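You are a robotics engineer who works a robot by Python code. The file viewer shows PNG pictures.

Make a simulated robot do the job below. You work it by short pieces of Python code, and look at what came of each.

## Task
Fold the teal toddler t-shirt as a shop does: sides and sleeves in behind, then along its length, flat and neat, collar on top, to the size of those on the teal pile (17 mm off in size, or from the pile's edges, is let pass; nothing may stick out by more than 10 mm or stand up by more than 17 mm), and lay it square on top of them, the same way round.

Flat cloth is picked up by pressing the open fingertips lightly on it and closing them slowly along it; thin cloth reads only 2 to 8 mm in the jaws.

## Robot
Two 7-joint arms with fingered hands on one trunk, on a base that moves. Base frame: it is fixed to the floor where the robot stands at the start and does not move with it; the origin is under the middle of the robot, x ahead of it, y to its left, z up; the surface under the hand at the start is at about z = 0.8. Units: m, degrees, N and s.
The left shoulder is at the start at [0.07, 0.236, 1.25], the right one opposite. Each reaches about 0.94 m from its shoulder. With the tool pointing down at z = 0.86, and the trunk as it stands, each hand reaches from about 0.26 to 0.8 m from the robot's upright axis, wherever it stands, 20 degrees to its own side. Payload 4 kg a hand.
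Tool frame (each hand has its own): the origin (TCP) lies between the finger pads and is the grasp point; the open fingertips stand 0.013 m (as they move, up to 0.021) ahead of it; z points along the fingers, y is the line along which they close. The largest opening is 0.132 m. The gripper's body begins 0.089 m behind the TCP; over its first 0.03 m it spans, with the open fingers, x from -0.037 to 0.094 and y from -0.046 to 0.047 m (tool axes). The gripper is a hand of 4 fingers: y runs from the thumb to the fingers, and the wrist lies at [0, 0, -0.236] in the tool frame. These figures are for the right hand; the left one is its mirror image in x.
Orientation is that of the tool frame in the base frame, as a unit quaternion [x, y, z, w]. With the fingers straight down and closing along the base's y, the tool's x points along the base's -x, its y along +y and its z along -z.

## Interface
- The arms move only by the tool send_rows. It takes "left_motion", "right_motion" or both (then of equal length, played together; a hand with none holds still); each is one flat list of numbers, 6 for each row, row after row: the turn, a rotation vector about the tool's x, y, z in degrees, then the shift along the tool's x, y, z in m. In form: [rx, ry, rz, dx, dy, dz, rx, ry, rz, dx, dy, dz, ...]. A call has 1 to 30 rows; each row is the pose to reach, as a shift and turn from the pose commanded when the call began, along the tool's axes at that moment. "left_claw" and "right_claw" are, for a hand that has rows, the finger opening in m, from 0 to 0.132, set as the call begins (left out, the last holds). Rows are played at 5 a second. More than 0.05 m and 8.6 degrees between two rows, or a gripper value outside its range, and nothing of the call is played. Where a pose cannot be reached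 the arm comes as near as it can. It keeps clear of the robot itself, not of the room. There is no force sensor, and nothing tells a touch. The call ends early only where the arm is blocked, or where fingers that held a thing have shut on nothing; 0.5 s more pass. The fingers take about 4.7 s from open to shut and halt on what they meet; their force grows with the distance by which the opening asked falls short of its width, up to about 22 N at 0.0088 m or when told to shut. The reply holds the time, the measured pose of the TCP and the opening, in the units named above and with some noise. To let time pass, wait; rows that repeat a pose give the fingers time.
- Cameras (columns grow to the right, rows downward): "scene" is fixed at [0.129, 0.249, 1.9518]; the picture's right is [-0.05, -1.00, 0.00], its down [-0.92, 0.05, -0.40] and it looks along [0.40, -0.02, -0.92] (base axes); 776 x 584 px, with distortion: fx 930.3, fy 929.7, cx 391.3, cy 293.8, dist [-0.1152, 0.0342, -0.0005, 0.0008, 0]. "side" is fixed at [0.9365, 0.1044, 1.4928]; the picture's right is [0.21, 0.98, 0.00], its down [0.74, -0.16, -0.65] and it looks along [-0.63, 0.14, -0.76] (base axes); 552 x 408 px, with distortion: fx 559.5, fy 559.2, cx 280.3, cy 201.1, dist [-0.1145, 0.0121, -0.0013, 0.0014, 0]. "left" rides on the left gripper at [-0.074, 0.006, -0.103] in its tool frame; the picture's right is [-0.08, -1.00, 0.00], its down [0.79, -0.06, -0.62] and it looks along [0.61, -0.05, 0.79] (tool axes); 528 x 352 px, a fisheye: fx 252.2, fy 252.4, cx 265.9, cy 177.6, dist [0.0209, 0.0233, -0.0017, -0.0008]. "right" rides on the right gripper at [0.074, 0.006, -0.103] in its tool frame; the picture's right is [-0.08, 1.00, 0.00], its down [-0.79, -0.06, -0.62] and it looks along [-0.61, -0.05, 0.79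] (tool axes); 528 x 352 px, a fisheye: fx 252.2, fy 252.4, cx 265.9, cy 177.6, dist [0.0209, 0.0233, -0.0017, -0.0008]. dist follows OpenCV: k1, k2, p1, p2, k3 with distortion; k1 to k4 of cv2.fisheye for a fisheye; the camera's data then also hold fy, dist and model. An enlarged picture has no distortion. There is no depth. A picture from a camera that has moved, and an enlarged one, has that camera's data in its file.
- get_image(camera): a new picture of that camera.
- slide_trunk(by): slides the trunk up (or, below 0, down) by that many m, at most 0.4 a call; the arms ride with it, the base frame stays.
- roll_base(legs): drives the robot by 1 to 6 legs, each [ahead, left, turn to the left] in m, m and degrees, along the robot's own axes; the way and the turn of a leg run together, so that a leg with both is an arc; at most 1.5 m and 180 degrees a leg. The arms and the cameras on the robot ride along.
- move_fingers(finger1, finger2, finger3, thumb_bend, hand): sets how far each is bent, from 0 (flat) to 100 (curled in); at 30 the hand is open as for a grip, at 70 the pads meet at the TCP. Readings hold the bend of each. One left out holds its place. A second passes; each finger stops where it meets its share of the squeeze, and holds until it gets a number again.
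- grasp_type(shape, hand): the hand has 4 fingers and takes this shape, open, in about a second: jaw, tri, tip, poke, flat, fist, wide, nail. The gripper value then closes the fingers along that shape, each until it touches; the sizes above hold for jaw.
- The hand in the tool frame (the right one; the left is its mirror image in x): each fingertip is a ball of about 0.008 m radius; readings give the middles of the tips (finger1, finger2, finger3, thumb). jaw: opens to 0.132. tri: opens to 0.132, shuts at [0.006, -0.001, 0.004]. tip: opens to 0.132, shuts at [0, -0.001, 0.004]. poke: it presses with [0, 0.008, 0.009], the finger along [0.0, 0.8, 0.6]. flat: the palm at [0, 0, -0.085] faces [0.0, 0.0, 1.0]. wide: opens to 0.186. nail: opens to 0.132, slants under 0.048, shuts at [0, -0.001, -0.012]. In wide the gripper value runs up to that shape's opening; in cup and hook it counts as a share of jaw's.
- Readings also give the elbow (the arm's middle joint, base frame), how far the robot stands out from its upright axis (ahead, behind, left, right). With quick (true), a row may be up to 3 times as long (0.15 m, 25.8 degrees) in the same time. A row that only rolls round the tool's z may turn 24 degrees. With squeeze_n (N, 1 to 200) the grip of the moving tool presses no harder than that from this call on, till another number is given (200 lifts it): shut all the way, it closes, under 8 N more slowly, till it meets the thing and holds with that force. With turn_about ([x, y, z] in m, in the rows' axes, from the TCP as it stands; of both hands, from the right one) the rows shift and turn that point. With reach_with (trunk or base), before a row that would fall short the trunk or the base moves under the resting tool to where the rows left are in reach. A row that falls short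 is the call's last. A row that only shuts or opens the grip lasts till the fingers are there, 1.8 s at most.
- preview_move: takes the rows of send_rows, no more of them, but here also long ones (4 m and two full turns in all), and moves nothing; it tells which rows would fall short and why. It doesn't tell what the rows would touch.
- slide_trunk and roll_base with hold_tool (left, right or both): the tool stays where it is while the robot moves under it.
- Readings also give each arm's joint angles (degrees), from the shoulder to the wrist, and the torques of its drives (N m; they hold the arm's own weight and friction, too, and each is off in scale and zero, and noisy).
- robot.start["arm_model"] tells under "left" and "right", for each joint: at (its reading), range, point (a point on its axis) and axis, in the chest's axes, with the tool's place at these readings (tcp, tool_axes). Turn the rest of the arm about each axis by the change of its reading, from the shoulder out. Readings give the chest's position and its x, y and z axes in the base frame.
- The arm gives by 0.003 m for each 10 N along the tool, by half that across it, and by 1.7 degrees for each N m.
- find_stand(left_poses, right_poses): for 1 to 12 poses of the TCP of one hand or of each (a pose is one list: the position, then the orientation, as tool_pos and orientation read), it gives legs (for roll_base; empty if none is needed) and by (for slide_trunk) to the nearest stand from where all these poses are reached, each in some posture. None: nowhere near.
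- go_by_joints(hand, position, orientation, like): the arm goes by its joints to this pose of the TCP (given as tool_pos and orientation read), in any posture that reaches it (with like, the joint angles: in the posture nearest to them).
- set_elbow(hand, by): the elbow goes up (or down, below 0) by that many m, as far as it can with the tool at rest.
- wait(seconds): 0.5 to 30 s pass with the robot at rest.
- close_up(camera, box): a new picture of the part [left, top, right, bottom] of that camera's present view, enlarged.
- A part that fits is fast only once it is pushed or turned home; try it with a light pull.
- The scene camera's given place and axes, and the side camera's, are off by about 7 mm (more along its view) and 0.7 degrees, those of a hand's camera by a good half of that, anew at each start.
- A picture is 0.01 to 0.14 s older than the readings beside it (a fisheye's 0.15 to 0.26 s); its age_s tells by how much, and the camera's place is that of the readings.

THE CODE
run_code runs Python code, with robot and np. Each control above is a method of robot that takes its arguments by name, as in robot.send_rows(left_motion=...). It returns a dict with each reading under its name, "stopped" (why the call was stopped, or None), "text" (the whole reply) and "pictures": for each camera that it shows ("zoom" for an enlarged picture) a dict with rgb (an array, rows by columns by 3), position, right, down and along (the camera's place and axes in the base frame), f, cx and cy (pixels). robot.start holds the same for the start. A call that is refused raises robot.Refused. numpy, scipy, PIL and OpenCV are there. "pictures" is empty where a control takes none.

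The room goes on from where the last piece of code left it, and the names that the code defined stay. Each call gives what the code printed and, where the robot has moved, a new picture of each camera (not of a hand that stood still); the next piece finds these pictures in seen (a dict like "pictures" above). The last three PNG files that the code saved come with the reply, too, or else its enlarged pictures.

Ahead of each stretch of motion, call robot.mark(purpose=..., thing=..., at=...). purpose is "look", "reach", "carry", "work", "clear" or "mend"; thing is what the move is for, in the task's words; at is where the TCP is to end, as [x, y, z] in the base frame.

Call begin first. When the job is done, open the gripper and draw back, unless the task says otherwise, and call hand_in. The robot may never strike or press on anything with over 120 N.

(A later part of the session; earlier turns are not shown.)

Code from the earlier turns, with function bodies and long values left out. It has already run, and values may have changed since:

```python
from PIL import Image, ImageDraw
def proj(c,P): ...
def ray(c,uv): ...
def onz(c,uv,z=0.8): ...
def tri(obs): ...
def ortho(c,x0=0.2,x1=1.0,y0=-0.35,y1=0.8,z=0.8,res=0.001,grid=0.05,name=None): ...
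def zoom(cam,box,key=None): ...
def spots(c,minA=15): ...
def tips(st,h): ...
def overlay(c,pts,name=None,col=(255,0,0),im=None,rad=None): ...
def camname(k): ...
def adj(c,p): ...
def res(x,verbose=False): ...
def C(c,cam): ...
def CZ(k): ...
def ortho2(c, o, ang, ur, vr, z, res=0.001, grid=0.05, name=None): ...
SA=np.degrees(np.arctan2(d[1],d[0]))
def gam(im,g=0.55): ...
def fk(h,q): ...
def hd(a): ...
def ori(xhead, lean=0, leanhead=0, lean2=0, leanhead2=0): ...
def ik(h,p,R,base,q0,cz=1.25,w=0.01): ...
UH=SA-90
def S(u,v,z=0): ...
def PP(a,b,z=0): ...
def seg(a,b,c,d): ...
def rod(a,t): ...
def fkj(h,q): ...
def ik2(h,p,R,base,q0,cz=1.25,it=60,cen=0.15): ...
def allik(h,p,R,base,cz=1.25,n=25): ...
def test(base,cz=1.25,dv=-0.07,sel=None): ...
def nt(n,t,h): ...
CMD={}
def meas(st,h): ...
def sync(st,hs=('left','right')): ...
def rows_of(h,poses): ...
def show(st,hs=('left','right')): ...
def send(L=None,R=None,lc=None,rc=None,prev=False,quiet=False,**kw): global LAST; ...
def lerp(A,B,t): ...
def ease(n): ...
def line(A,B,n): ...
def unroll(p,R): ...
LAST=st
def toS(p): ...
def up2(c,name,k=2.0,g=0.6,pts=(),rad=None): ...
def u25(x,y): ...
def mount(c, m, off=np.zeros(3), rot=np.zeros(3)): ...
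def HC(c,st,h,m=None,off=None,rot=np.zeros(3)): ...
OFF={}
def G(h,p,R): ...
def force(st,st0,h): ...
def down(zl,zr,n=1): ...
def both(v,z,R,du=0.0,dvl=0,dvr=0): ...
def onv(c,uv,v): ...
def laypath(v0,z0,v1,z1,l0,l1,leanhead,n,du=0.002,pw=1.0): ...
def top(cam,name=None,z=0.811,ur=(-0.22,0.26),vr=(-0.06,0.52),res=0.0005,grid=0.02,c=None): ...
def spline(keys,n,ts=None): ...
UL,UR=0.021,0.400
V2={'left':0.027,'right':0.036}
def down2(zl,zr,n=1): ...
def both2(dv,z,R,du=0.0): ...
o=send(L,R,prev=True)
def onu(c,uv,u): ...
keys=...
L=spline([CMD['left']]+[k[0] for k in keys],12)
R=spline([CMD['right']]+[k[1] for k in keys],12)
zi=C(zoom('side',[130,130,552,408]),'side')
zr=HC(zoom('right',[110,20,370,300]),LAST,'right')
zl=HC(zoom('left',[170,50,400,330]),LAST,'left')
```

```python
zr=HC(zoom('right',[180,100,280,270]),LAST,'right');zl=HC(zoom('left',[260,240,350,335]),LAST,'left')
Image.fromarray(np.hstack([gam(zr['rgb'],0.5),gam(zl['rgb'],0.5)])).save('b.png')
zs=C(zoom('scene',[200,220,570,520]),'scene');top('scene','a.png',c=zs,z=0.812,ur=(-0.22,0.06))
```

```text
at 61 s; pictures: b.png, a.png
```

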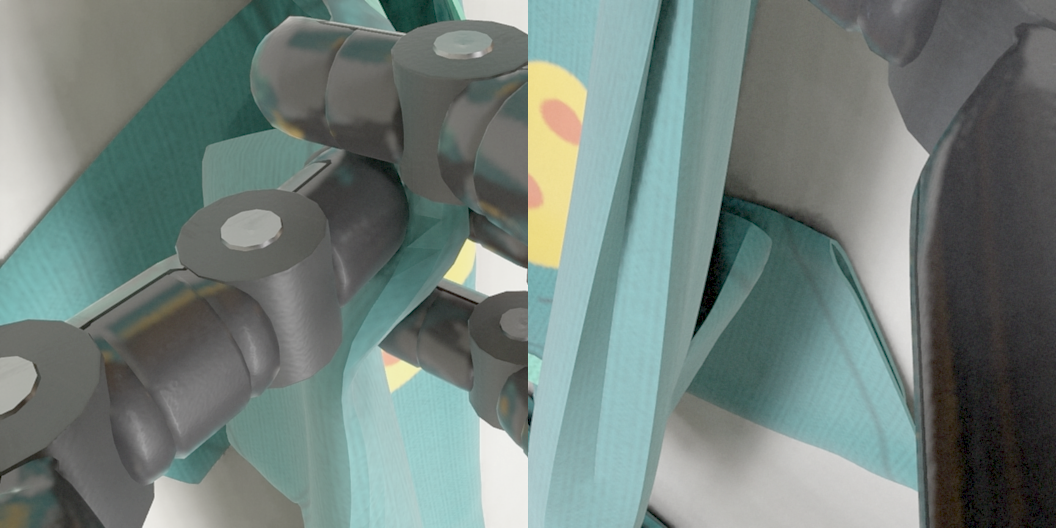

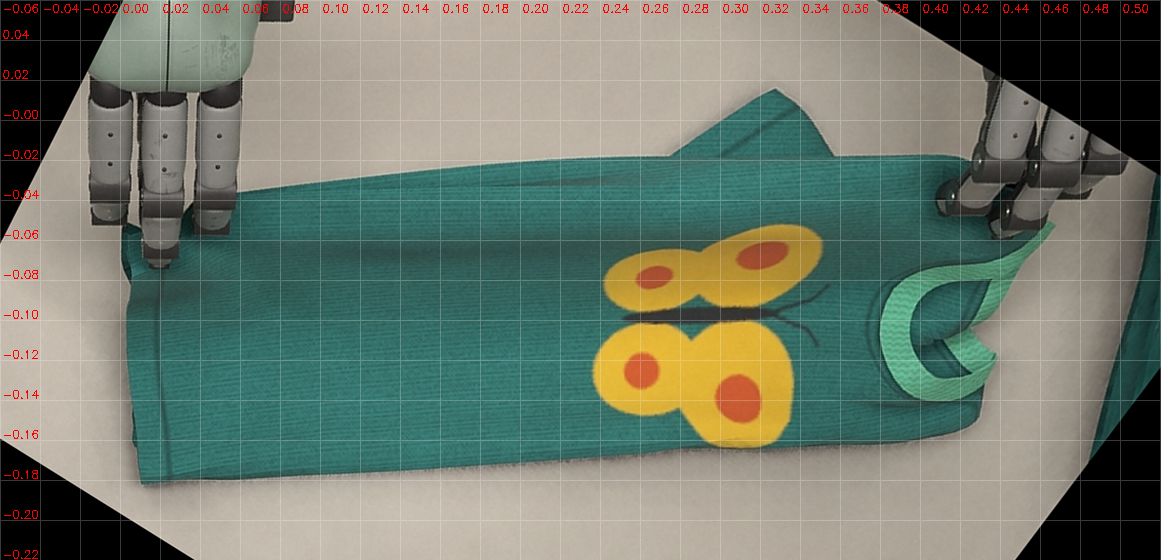

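```python
print('lower',onu(zl,[(770-528,237)],0.246))
keys=[both2(-0.075,0.078,ori(UH,31,SA),0.002),both2(-0.042,0.052,ori(UH,27,SA),0.002),both2(-0.020,0.032,ori(UH,23,SA),0.002)]
L=spline([CMD['left']]+[k[0] for k in keys],14);R=spline([CMD['right']]+[k[1] for k in keys],14)
o=send(L,R,prev=True)
if 'every row is in reach' in o['text']:
    st=send(L,R)
    zr=HC(zoom('right',[110,20,400,320]),LAST,'right');zl=HC(zoom('left',[130,50,400,340]),LAST,'left')
    Image.fromarray(np.hstack([gam(zr['rgb']),gam(zl['rgb'])])).save('b.png')
    zs=C(zoom('scene',[170,200,570,520]),'scene');top('scene','a.png',c=zs,z=0.816,ur=(-0.22,0.10))
```

```text
lower [[ 0.246  -0.0517  0.0129]]
every row is in reach
left fingertips at the last pose, as now bent (base frame): [[0.534, 0.467, 0.835], [0.523, 0.436, 0.836], [0.551, 0.424, 0.836], [0.538, 0.443, 0.837]]
right fingertips at the last pose, as now bent (base frame): [[0.751, 0.099, 0.839], [0.721, 0.108, 0.84], [0.72, 0.134, 0.84], [0.737, 0.117, 0.838]]
t 64.6 stopped None
left [0.5357 0.4425 0.8394] err mm [-0.3 -0.2  0.6] deg [-0.2 -0.1 -0.2] open 0.0 q [98.7, 25.7, -129.1, 80.9, -68.8, 32.5, -34.2] 
    tq [16.93, -0.38, 4.38, -2.19, -1.07, 0.01, 0.01] bend [78.0, 67.0, 76.0, 74.0] tipz [-0.0003  0.008   0.0011  0.0011]
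right [0.732  0.1151 0.8425] err mm [-0.8  1.4  0.3] deg [-0.  -0.1 -0.2] open 0.0 q [98.5, 7.5, -136.5, 65.0, -66.4, 43.9, -40.5] 
    tq [22.58, 2.17, 4.42, -2.72, -0.35, -0.01, 0.08] bend [78.0, 67.0, 73.0, 71.0] tipz [-0.0005  0.0064  0.0036  0.0023]
at 65 s; pictures: scene, right, left, side, b.png, a.png
```

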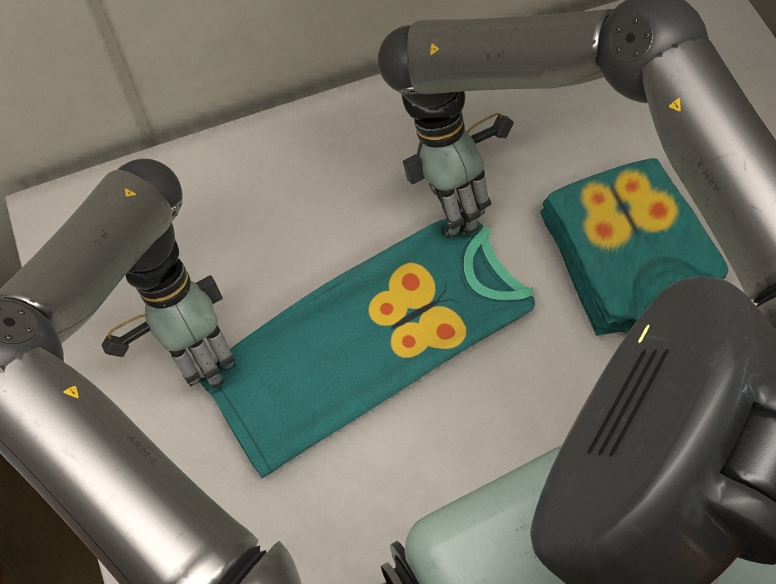

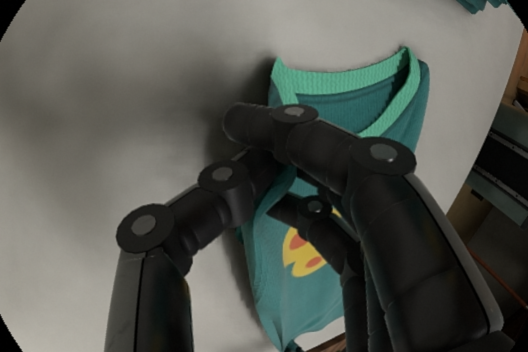

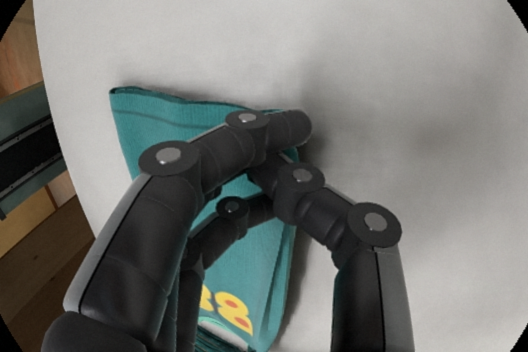

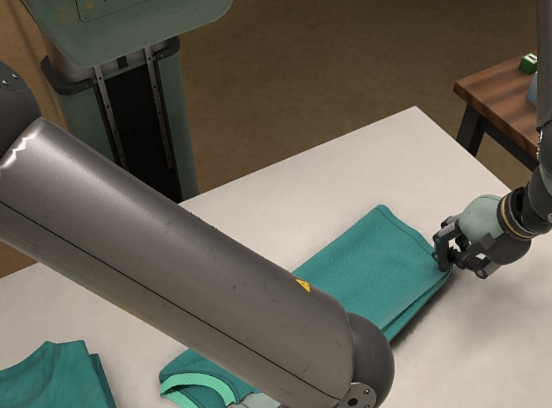

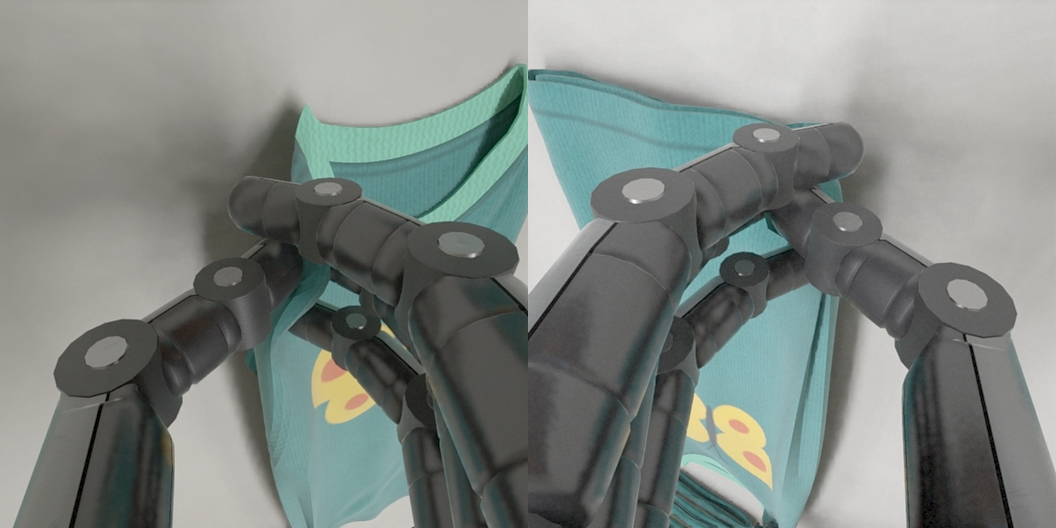

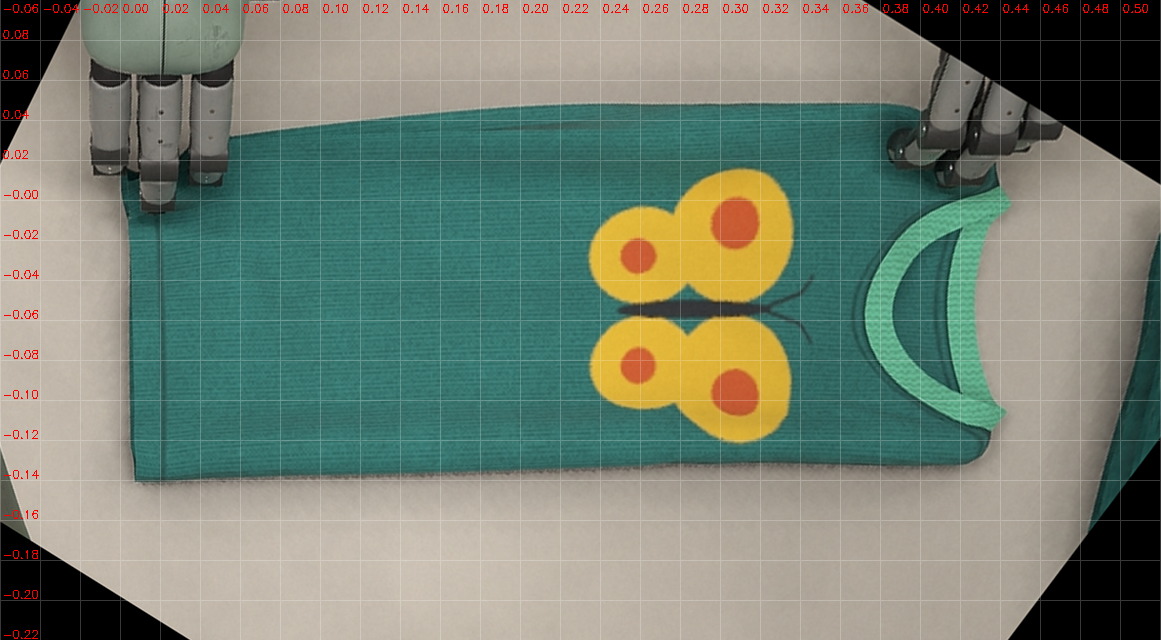

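```python
B=both2(-0.016,0.022,ori(UH,23,SA),0.002)
st=send(line(CMD['left'],B[0],3),line(CMD['right'],B[1],3),quiet=True)
robot.mark(purpose='clear',thing='teal t-shirt, let go of the far fold',at=[float(v) for v in S(UR,V2['right']-0.008,.075)])
keys=[both2(-0.012,0.026,ori(UH,22,SA),0.002),both2(-0.008,0.036,ori(UH,19,SA),0.002),both2(-0.008,0.075,ori(UH,8,SA),0.002)]
ts=[0,0.3,0.62,1]
L=spline([CMD['left']]+[k[0] for k in keys],13,ts);R=spline([CMD['right']]+[k[1] for k in keys],13,ts)
st=send(L,R,lc=0.056,rc=0.056)
zr=HC(zoom('right',[110,20,400,320]),LAST,'right');zl=HC(zoom('left',[100,50,400,340]),LAST,'left')
Image.fromarray(np.hstack([gam(zr['rgb']),gam(zl['rgb'])])).save('b.png')
zs=C(zoom('scene',[170,200,570,520]),'scene');top('scene','a.png',c=zs,z=0.816,ur=(-0.22,0.10))
```

```text
t 68.7 stopped None
left [0.5458 0.4479 0.8827] err mm [-0.7 -0.6  0.9] deg [-0.  -0.1 -0.2] open 0.0555 q [106.1, 35.2, -124.7, 99.1, -66.3, 16.2, -24.2] 
    tq [15.19, -2.32, 5.93, -2.07, -0.19, 0.32, -0.12] bend [53.0, 53.0, 53.0, 53.0] tipz [0.0057 0.0052 0.006  0.0037]
right [0.743  0.1207 0.8865] err mm [-0.3  1.3  1.3] deg [-0.  -0.2 -0.1] open 0.0552 q [104.9, 20.3, -125.1, 85.7, -65.3, 22.6, -30.8] 
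    tq [21.24, 0.5, 6.97, -1.58, 0.06, 0.3, -0.04] bend [53.0, 53.0, 53.0, 53.0] tipz [0.0054 0.005  0.0053 0.0042]
at 69 s; pictures: scene, right, left, side, b.png, a.png
```

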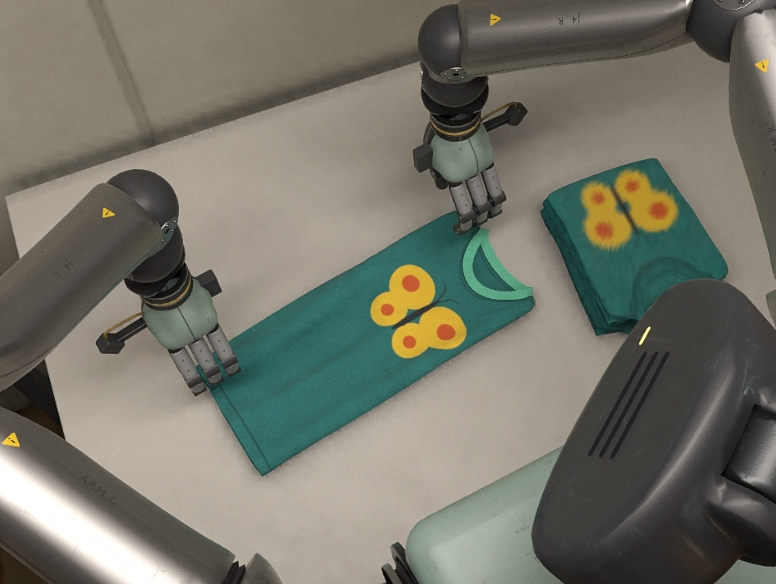

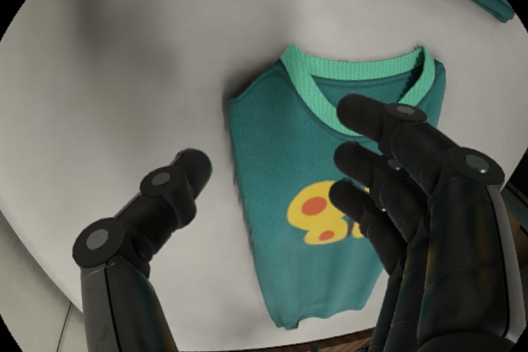

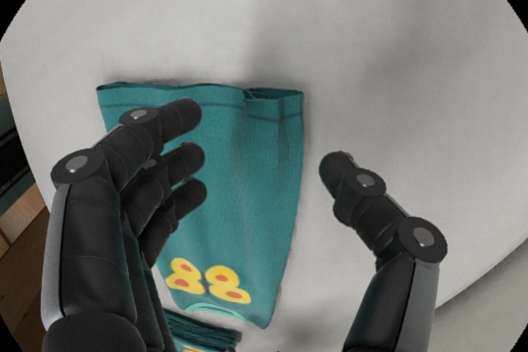

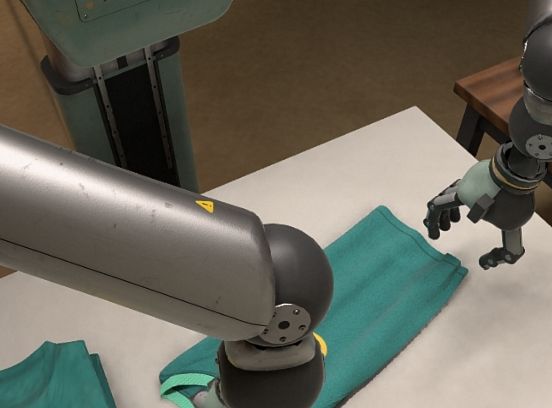

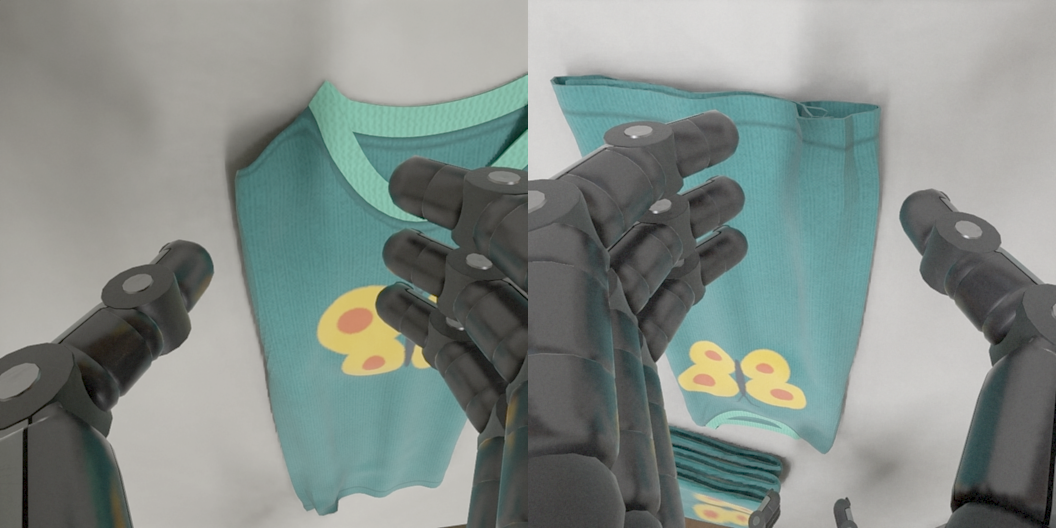

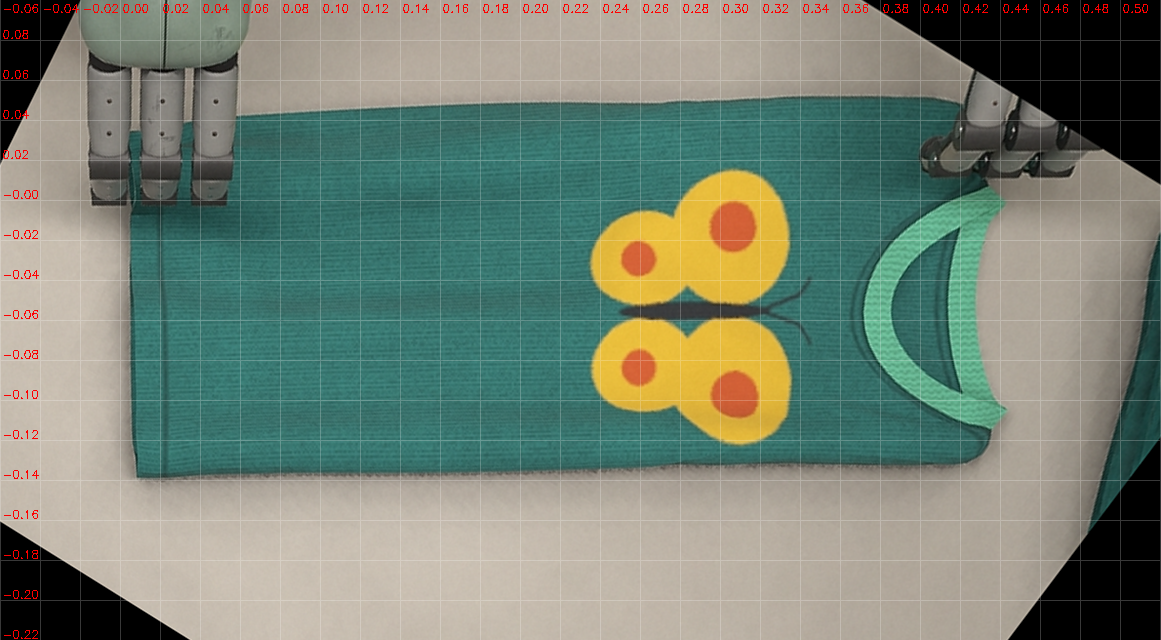

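```python
U3=0.220;V3={'left':-0.111,'right':0.026}
def R3(h,side=2.0): return ori(SA,1.3,UH+180,side,SA+(180 if h=='left' else 0))
paths={}
for h in('left','right'):
    p0=toS(CMD[h][0]+OFF[h]);v=V3[h]
    mid=G(h,S(U3+(p0[0]-U3)*0.45,v+(p0[1]-v)*0.35,0.078),ori(UH+58))
    paths[h]=spline([CMD[h],mid,G(h,S(U3+(p0[0]-U3)*0.04,v,0.058),ori(SA-3,0,0,2,SA+(180 if h=='left' else 0))),G(h,S(U3,v,0.034),R3(h))],20,[0,0.5,0.85,1])
o=send(paths['left'],paths['right'],prev=True)
base=LAST['robot x, y, heading'];ql=LAST['left_joint angles'];qr=LAST['right_joint angles']
for a,b in list(zip(paths['left'],paths['right']))[1::2]:
    ql,e1,e2,A=ik2('left',*a,base,ql);qr,e3,e4,B=ik2('right',*b,base,qr);print(np.round(ql),np.round(qr),round(e1),round(e3),'clr %.3f'%seg(A[3],A[5],B[3],B[5]))
```

```text
every row is in reach
left fingertips at the last pose, as now bent (base frame): [[0.525, 0.166, 0.835], [0.545, 0.177, 0.837], [0.565, 0.188, 0.837], [0.51, 0.242, 0.836]]
right fingertips at the last pose, as now bent (base frame): [[0.691, 0.258, 0.84], [0.671, 0.247, 0.84], [0.651, 0.236, 0.841], [0.636, 0.311, 0.84]]
[ 107.   34. -126.  100.  -64.   15.  -13.] [ 105.   18. -126.   85.  -64.   23.  -38.] 0 0 clr 0.357
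[ 107.   33. -125.  105.  -63.   12.    3.] [ 105.   17. -126.   87.  -63.   20.  -45.] 0 0 clr 0.322
[ 107.   32. -124.  110.  -62.    9.   23.] [ 105.   15. -125.   88.  -62.   18.  -55.] 0 0 clr 0.281
[ 108.   28. -124.  114.  -61.    6.   42.] [ 105.   13. -124.   89.  -61.   16.  -65.] 0 0 clr 0.239
[ 108.   24. -123.  117.  -60.    4.   62.] [ 105.   10. -123.   88.  -60.   16.  -75.] 0 0 clr 0.199
[ 108.   18. -122.  118.  -59.    2.   81.] [ 104.    6. -123.   86.  -60.   17.  -85.] 0 0 clr 0.164
[ 107.   12. -121.  117.  -58.    1.   97.] [ 103.    2. -123.   81.  -60.   19.  -95.] 0 0 clr 0.151
[ 105.    9. -121.  116.  -58.   -0.  105.] [ 101.   -1. -123.   77.  -61.   20. -101.] 0 0 clr 0.148
[ 103.    8. -121.  115.  -58.   -2.  107.] [  99.   -3. -123.   75.  -61.   19. -104.] 0 0 clr 0.145
[ 101.    9. -121.  114.  -58.   -4.  106.] [  98.   -4. -123.   73.  -62.   18. -106.] 0 0 clr 0.142
at 69 s; pictures: scene, side
```

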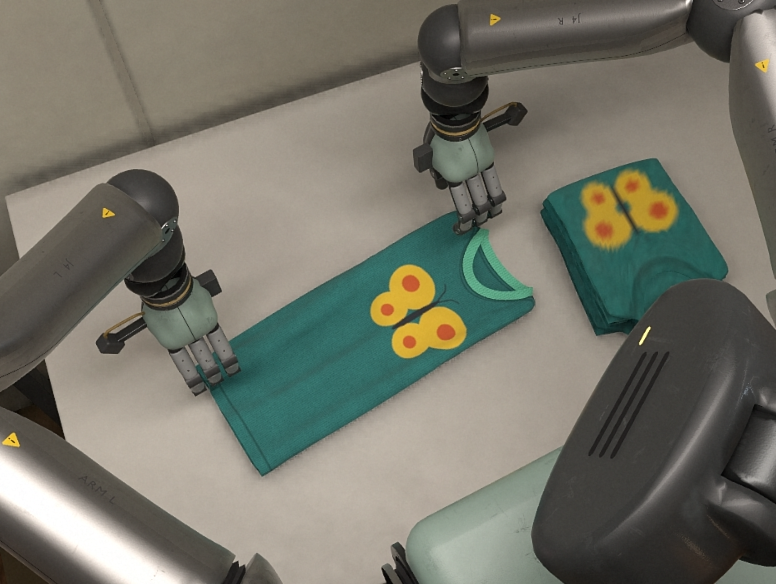

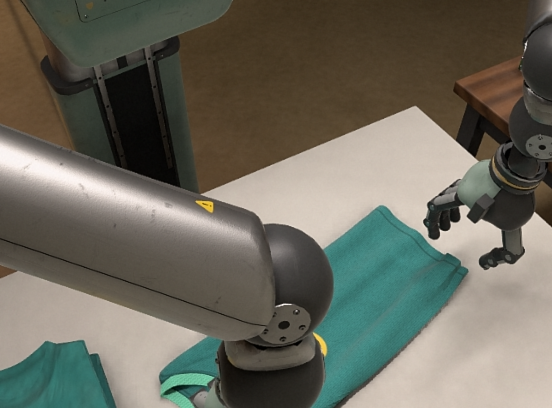

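```python
zs=C(zoom('scene',[170,200,570,520]),'scene');zi=C(zoom('side',[140,180,500,408]),'side')
zr=HC(zoom('right',[200,20,470,200]),LAST,'right');zl=HC(zoom('left',[80,50,330,200]),LAST,'left')
a=top('side',c=zi,z=0.816,ur=(-0.16,0.08))
b=top('left',c=HC(robot.get_image(camera='left')['pictures']['left'],LAST,'left'),z=0.816,ur=(-0.16,0.08))
c=top('right',c=HC(robot.get_image(camera='right')['pictures']['right'],LAST,'right'),z=0.816,ur=(-0.16,0.08))
Image.fromarray(gam(np.vstack([a,b,c]),0.7)).save('a.png')
```

```text
at 69 s; pictures: a.png
```

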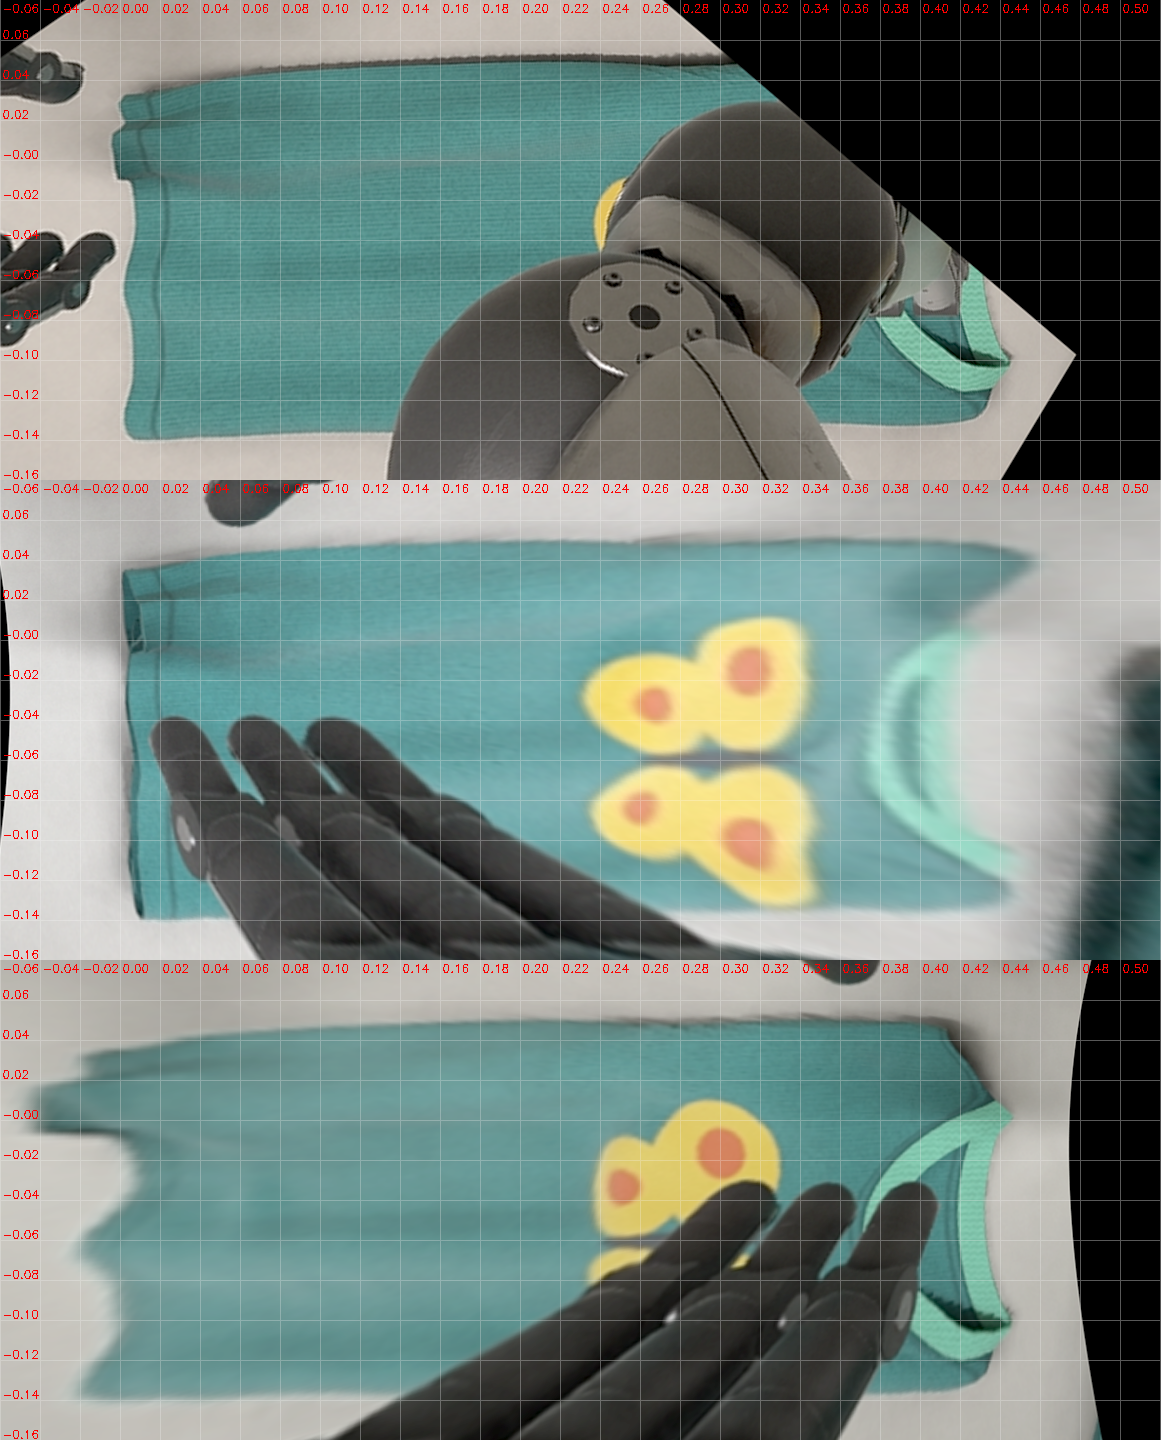

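```python
for h in('left','right'):
    p0=toS(CMD[h][0]+OFF[h]);v=V3[h]
    mid=G(h,S(U3+(p0[0]-U3)*0.45,v+(p0[1]-v)*0.35,0.078),ori(UH+58))
    paths[h]=spline([CMD[h],mid,G(h,S(U3+(p0[0]-U3)*0.04,v,0.058),ori(SA-3,0,0,2,SA+(180 if h=='left' else 0))),G(h,S(U3,v,0.036),R3(h)),G(h,S(U3,v,0.014),R3(h))],24,[0,0.4,0.68,0.82,1])
robot.mark(purpose='reach',thing='teal t-shirt, both edges at mid-length',at=[float(v) for v in S(U3,V3['right'],.009)])
st=send(paths['left'],paths['right']);hist=[st]
zr=HC(zoom('right',[130,40,420,280]),LAST,'right');zl=HC(zoom('left',[110,40,400,280]),LAST,'left')
Image.fromarray(np.hstack([gam(zr['rgb']),gam(zl['rgb'])])).save('b.png')
```

```text
t 73.9 stopped None
left [0.5279 0.209  0.8214] err mm [-0.8 -0.8  0.6] deg [ 0.1 -0.1 -0. ] open 0.0555 q [91.9, 10.9, -114.7, 112.9, -66.1, -10.1, 104.6] 
    tq [13.72, -0.65, 6.02, 0.18, 0.34, -0.14, -0.1] bend [53.0, 53.0, 53.0, 53.0] tipz [0.0057 0.0052 0.006  0.0037]
right [0.6541 0.2797 0.8244] err mm [-0.3  1.4  0.2] deg [-0.1  0.2 -0.1] open 0.0552 q [98.3, -5.1, -127.2, 75.3, -56.4, 18.8, -102.0] 
    tq [20.32, 1.53, 6.27, -1.83, 0.31, 0.0, -0.02] bend [53.0, 53.0, 53.0, 53.0] tipz [0.0054 0.005  0.0053 0.0042]
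at 74 s; pictures: scene, right, left, side, b.png
```

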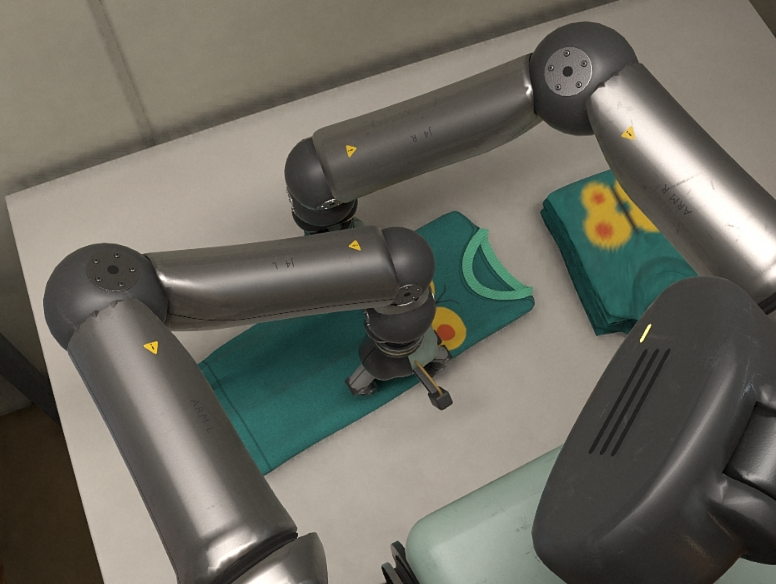

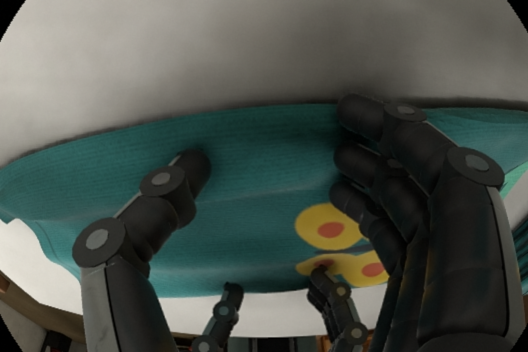

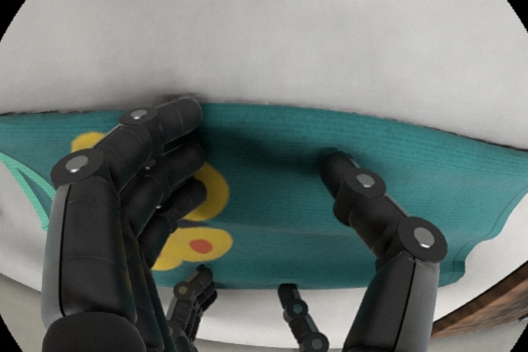

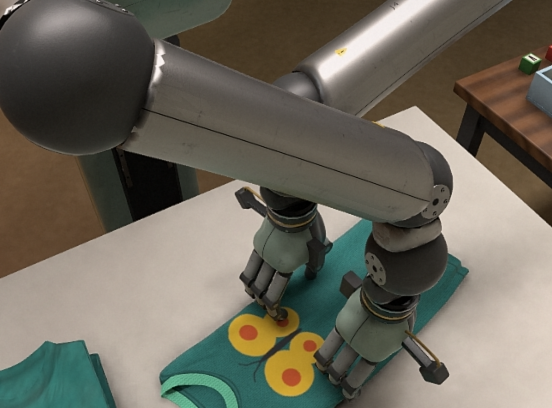

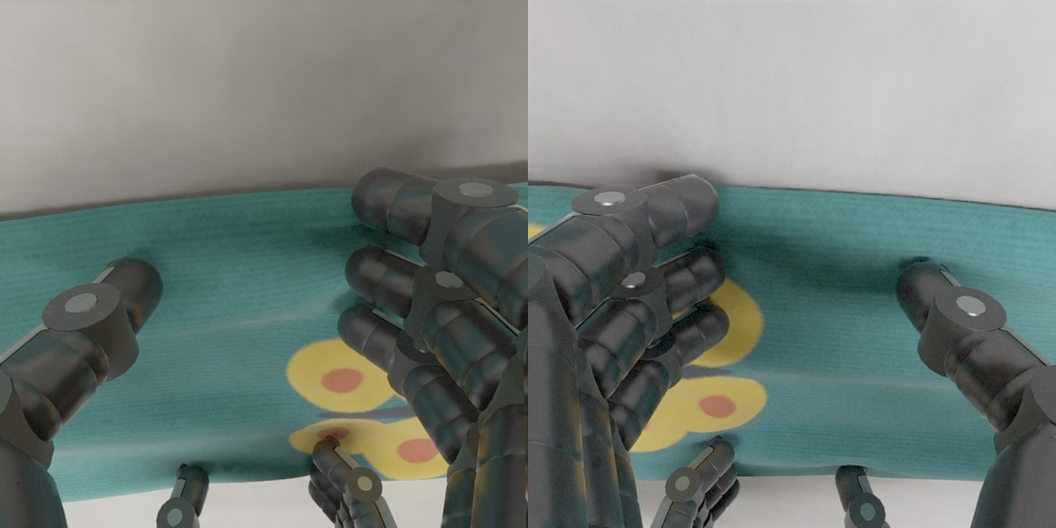

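```python
for nm,c in(('r',zr),('l',zl)):
    for uv,a,_ in spots(c,100): print(nm,uv,a,toS(onz(c,uv,0.818)[0]))
def down3(zl,zr,n=1):
    a=G('left',S(U3,V3['left'],zl),R3('left'));b=G('right',S(U3,V3['right'],zr),R3('right'))
    st=send(line(CMD['left'],a,n),line(CMD['right'],b,n),quiet=True);hist.append(st)
    for h in('left','right'): print(h,'%.4f'%(zl if h=='left' else zr),'err',np.round((meas(st,h)[0]-CMD[h][0])*1000,1),st[h+'_joint torques'],np.array(st[h+'_fingertips'])[:,2])
    return st
st=down3(0.0100,0.0090,2)
```

```text
r [341.9 380. ] 759 [ 0.2555 -0.0306  0.012 ]
r [417.  450.4] 733 [ 0.3015 -0.0955  0.012 ]
l [189.2 406. ] 600 [ 0.2585 -0.0308  0.012 ]
left 0.0100 err [-0.8 -1.   1.9] [13.06, 0.33, 5.2, 0.24, 0.24, 0.08, -0.13] [0.0057 0.0052 0.006  0.0037]
right 0.0090 err [-0.9  1.3  2. ] [18.78, 1.86, 5.7, -1.2, 0.33, 0.13, -0.05] [0.0054 0.005  0.0053 0.0042]
at 75 s; pictures: scene, right, side
```

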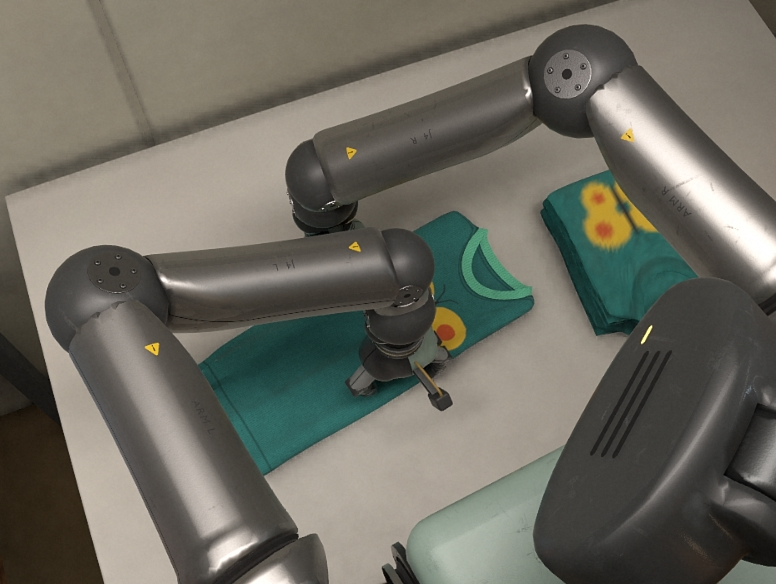

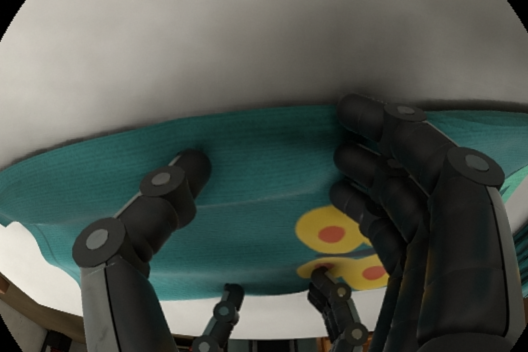

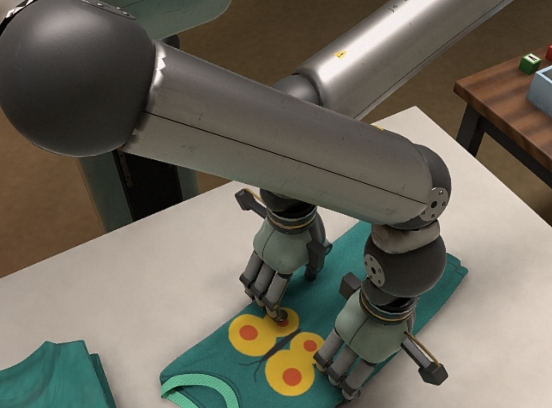

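```python
TT=np.vstack([tips(LAST,h)+OFF[h] for h in('left','right')]);print(np.array([toS(p) for p in TT]))
zr=HC(zoom('right',[190,190,400,330]),LAST,'right');zl=HC(zoom('left',[140,190,350,330]),LAST,'left');zi=C(zoom('side',[220,280,400,408]),'side')
Image.fromarray(np.hstack([up2(zr,None,1.3,pts=TT,rad=0.008),up2(zl,None,1.3,pts=TT,rad=0.008)])).save('a.png');up2(zi,'b.png',1.8,pts=TT,rad=0.008)
for nm,c in(('r',zr),('l',zl),('s',zi),('sc',C(zoom('scene',[400,280,520,370]),'scene'))):
    for uv,a,_ in spots(c,100): print(nm,uv,a,toS(onz(c,uv,0.818)[0]))
```

```text
[[ 0.2568 -0.1346  0.0062]
 [ 0.2567 -0.112   0.0075]
 [ 0.2566 -0.0888  0.0076]
 [ 0.1828 -0.1118  0.0074]
 [ 0.2554  0.049   0.0056]
 [ 0.2545  0.0256  0.0068]
 [ 0.2546  0.0026  0.0073]
 [ 0.1814  0.0252  0.006 ]]
r [323.5 176.5] 1673 [ 0.2551 -0.0312  0.012 ]
r [430.4 273.6] 1530 [ 0.3009 -0.095   0.012 ]
r [432.5 516.7] 148 [ 0.4124 -0.5815  0.012 ]
l [182.3 213.8] 1185 [ 0.2581 -0.0293  0.012 ]
s [ 88.2 167. ] 2081 [ 0.3061 -0.0991  0.012 ]
s [274.7 206.8] 1178 [ 0.2568 -0.032   0.012 ]
s [219.8 303.2] 2593 [ 0.3034 -0.015   0.012 ]
sc [293.5 339.6] 9681 [ 0.3065 -0.0983  0.012 ]
at 75 s; pictures: a.png, b.png
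```

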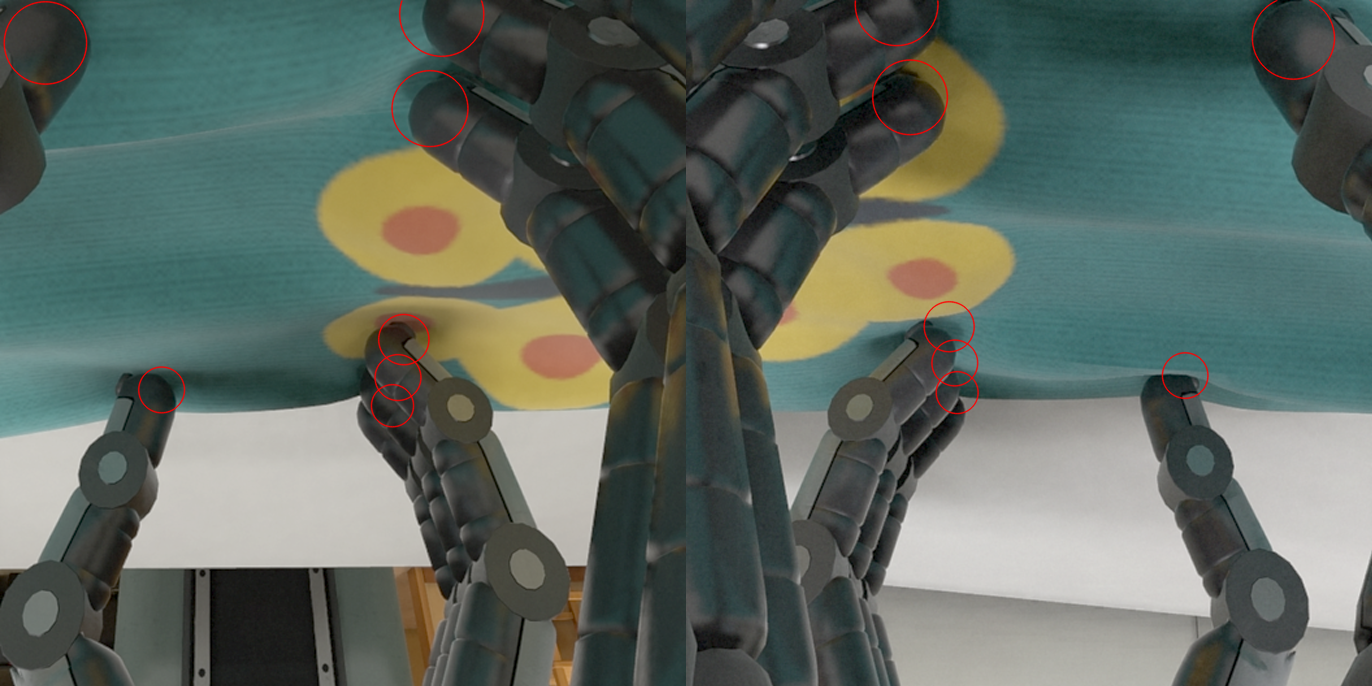

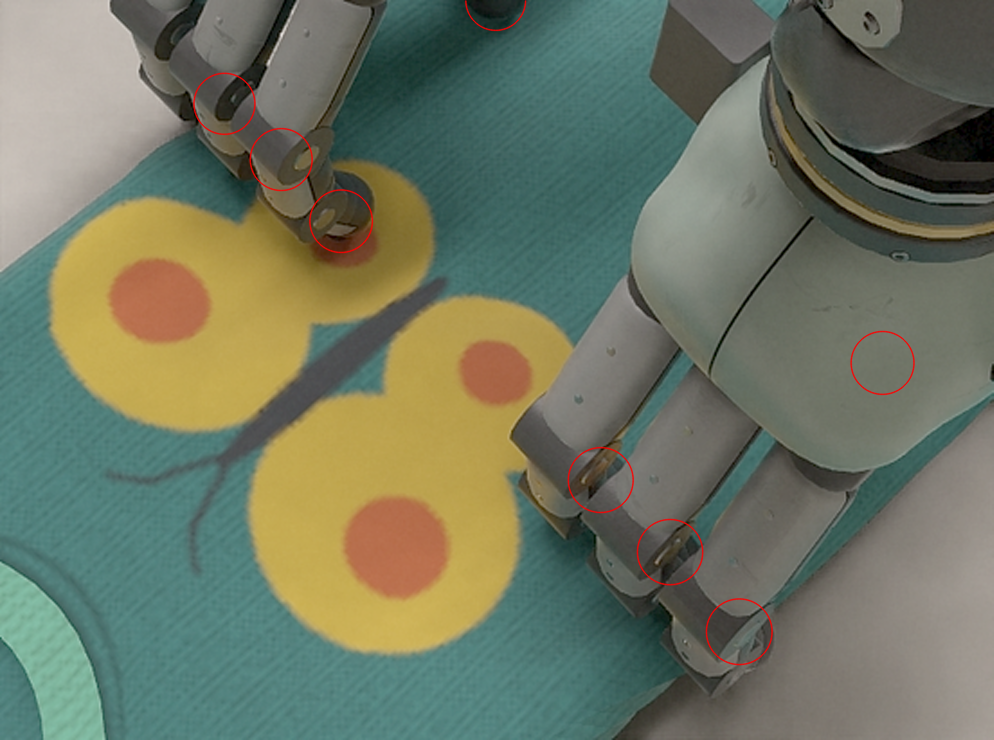

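```python
robot.mark(purpose='reach',thing='teal t-shirt, far edge at mid-length, square to the other hand',at=[float(v) for v in S(U3,V3['right'],.009)])
p,Rr=CMD['right'];d=-0.0045*hd(UH);ez=np.array([0,0,1.])
st=send(R=[(p+ez*z+d*t,Rr) for z,t in[(0.008,0),(0.016,0.2),(0.018,0.6),(0.015,1),(0.008,1),(0.003,1),(0,1)]])
OFF['right']=OFF['right']+0.0045*hd(UH)
TT=np.vstack([tips(LAST,h)+OFF[h] for h in('left','right')]);print(np.array([toS(p) for p in TT]))
zr=HC(zoom('right',[190,190,400,330]),LAST,'right');zl=HC(zoom('left',[140,190,350,330]),LAST,'left')
Image.fromarray(np.hstack([up2(zr,None,1.3,pts=TT,rad=0.008),up2(zl,None,1.3,pts=TT,rad=0.008)])).save('a.png')
for nm,c in(('r',zr),('l',zl)):
    for uv,a,_ in spots(c,300): print(nm,uv,a,toS(onz(c,uv,0.818)[0]))
```

```text
t 76.6 stopped None
left [0.5279 0.2089 0.8186] err mm [-0.8 -0.9  1.8] deg [ 0.1 -0.1 -0. ] open 0.0561 q [91.6, 10.9, -114.9, 112.6, -65.9, -10.4, 104.3] 
    tq [12.97, 0.12, 5.42, 0.21, 0.27, 0.08, -0.09] bend [53.0, 53.0, 53.0, 53.0] tipz [0.0049 0.0052 0.0044 0.0033]
right [0.6515 0.2837 0.8211] err mm [-0.7  1.5  1.9] deg [-0.   0.2  0. ] open 0.0558 q [97.7, -5.9, -127.3, 74.3, -56.3, 18.8, -102.1] 
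    tq [18.95, 2.36, 5.6, -2.03, 0.51, -0.05, -0.01] bend [53.0, 53.0, 53.0, 53.0] tipz [0.0054 0.005  0.0053 0.0033]
[[ 0.2568 -0.1348  0.0069]
 [ 0.2566 -0.1119  0.0074]
 [ 0.2568 -0.0891  0.0091]
 [ 0.1825 -0.1116  0.0077]
 [ 0.2552  0.0492  0.0054]
 [ 0.2544  0.0259  0.0067]
 [ 0.2546  0.0029  0.0073]
 [ 0.1819  0.0252  0.0069]]
r [339.1 176.6] 1762 [ 0.2597 -0.0317  0.012 ]
r [439.1 274.8] 1289 [ 0.3044 -0.0962  0.012 ]
l [182.  214.1] 1075 [ 0.2581 -0.0291  0.012 ]
at 77 s; pictures: scene, right, side, a.png
```

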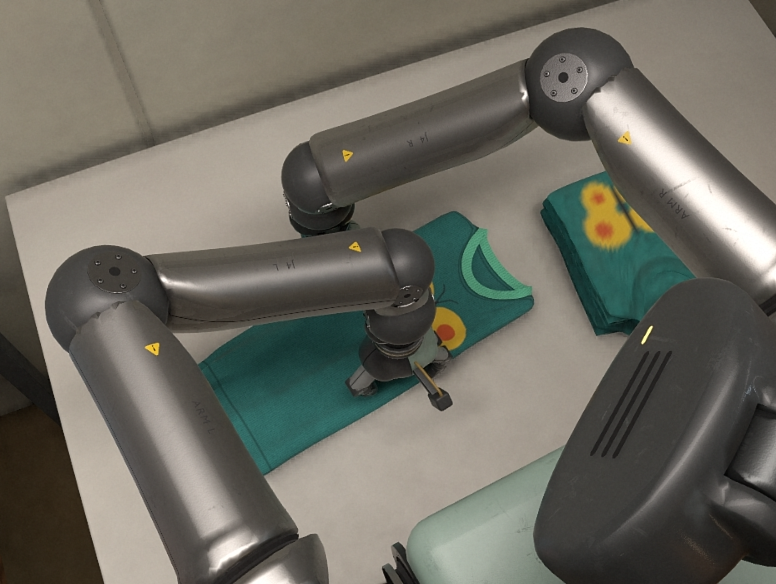

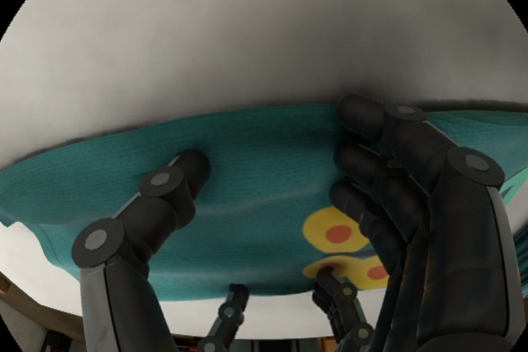

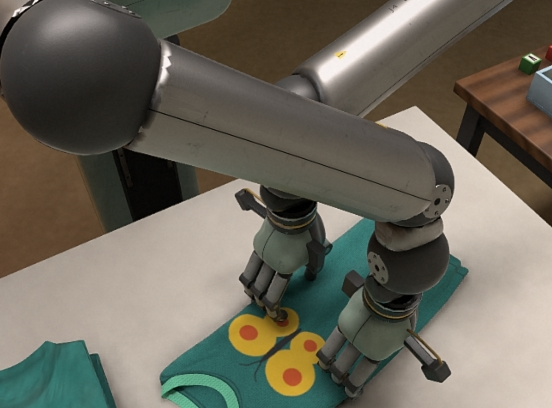

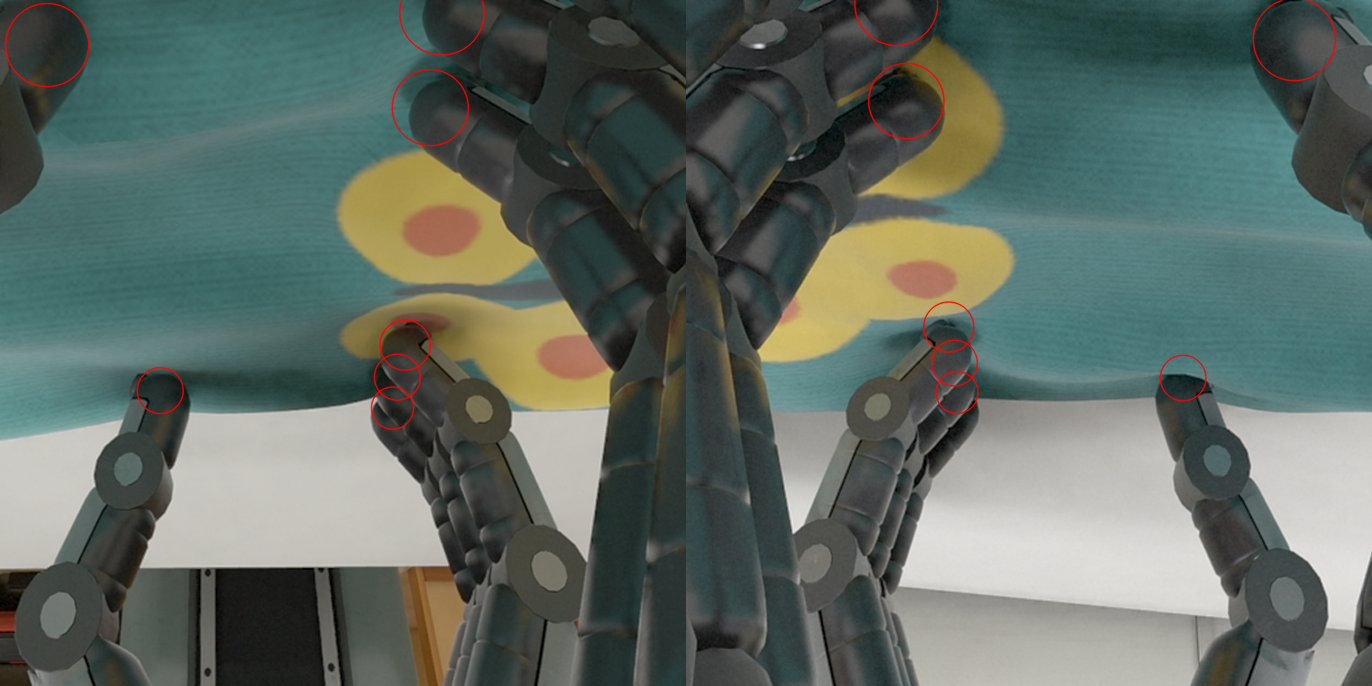

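```python
robot.mark(purpose='work',thing='teal t-shirt, pinch the length fold',at=[float(v) for v in S(U3,V3['right'],.009)])
st=send([CMD['left']]*3,[CMD['right']]*3,lc=0,rc=0)
print(st['left_fingertips'],st['right_fingertips'])
zr=HC(zoom('right',[130,40,420,300]),LAST,'right');zl=HC(zoom('left',[110,40,400,300]),LAST,'left');zi=C(zoom('side',[150,200,470,408]),'side')
Image.fromarray(np.hstack([gam(zr['rgb']),gam(zl['rgb'])])).save('b.png');Image.fromarray(gam(zi['rgb'])).save('a.png')
```

```text
t 80.5 stopped None
left [0.5284 0.209  0.8188] err mm [-0.3 -0.8  2. ] deg [ 0.1 -0.2 -0. ] open 0.0019 q [91.6, 10.9, -114.8, 112.5, -65.9, -10.4, 104.2] 
    tq [12.99, 0.24, 5.55, 0.67, 0.39, 0.07, -0.06] bend [76.0, 69.0, 73.0, 67.0] tipz [0.001  0.0049 0.0054 0.0021]
right [0.6518 0.2839 0.8216] err mm [-0.4  1.7  2.4] deg [ 0.1 -0.2  0.1] open 0.0012 q [97.9, -5.8, -127.3, 74.7, -56.4, 18.3, -101.9] 
    tq [18.9, 1.8, 5.59, -1.3, 0.24, 0.04, 0.01] bend [75.0, 70.0, 74.0, 66.0] tipz [0.004  0.0053 0.0037 0.0029]
[[-0.0231, -0.0057, 0.001], [-0.0008, 0.0098, 0.0049], [0.0233, -0.0001, 0.0054], [0.0003, -0.0128, 0.0021]] [[0.0228, -0.0041, 0.004], [0.0004, 0.0076, 0.0053], [-0.0231, -0.002, 0.0037], [0.0001, -0.0157, 0.0029]]
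at 81 s; pictures: scene, right, left, side, b.png, a.png
```

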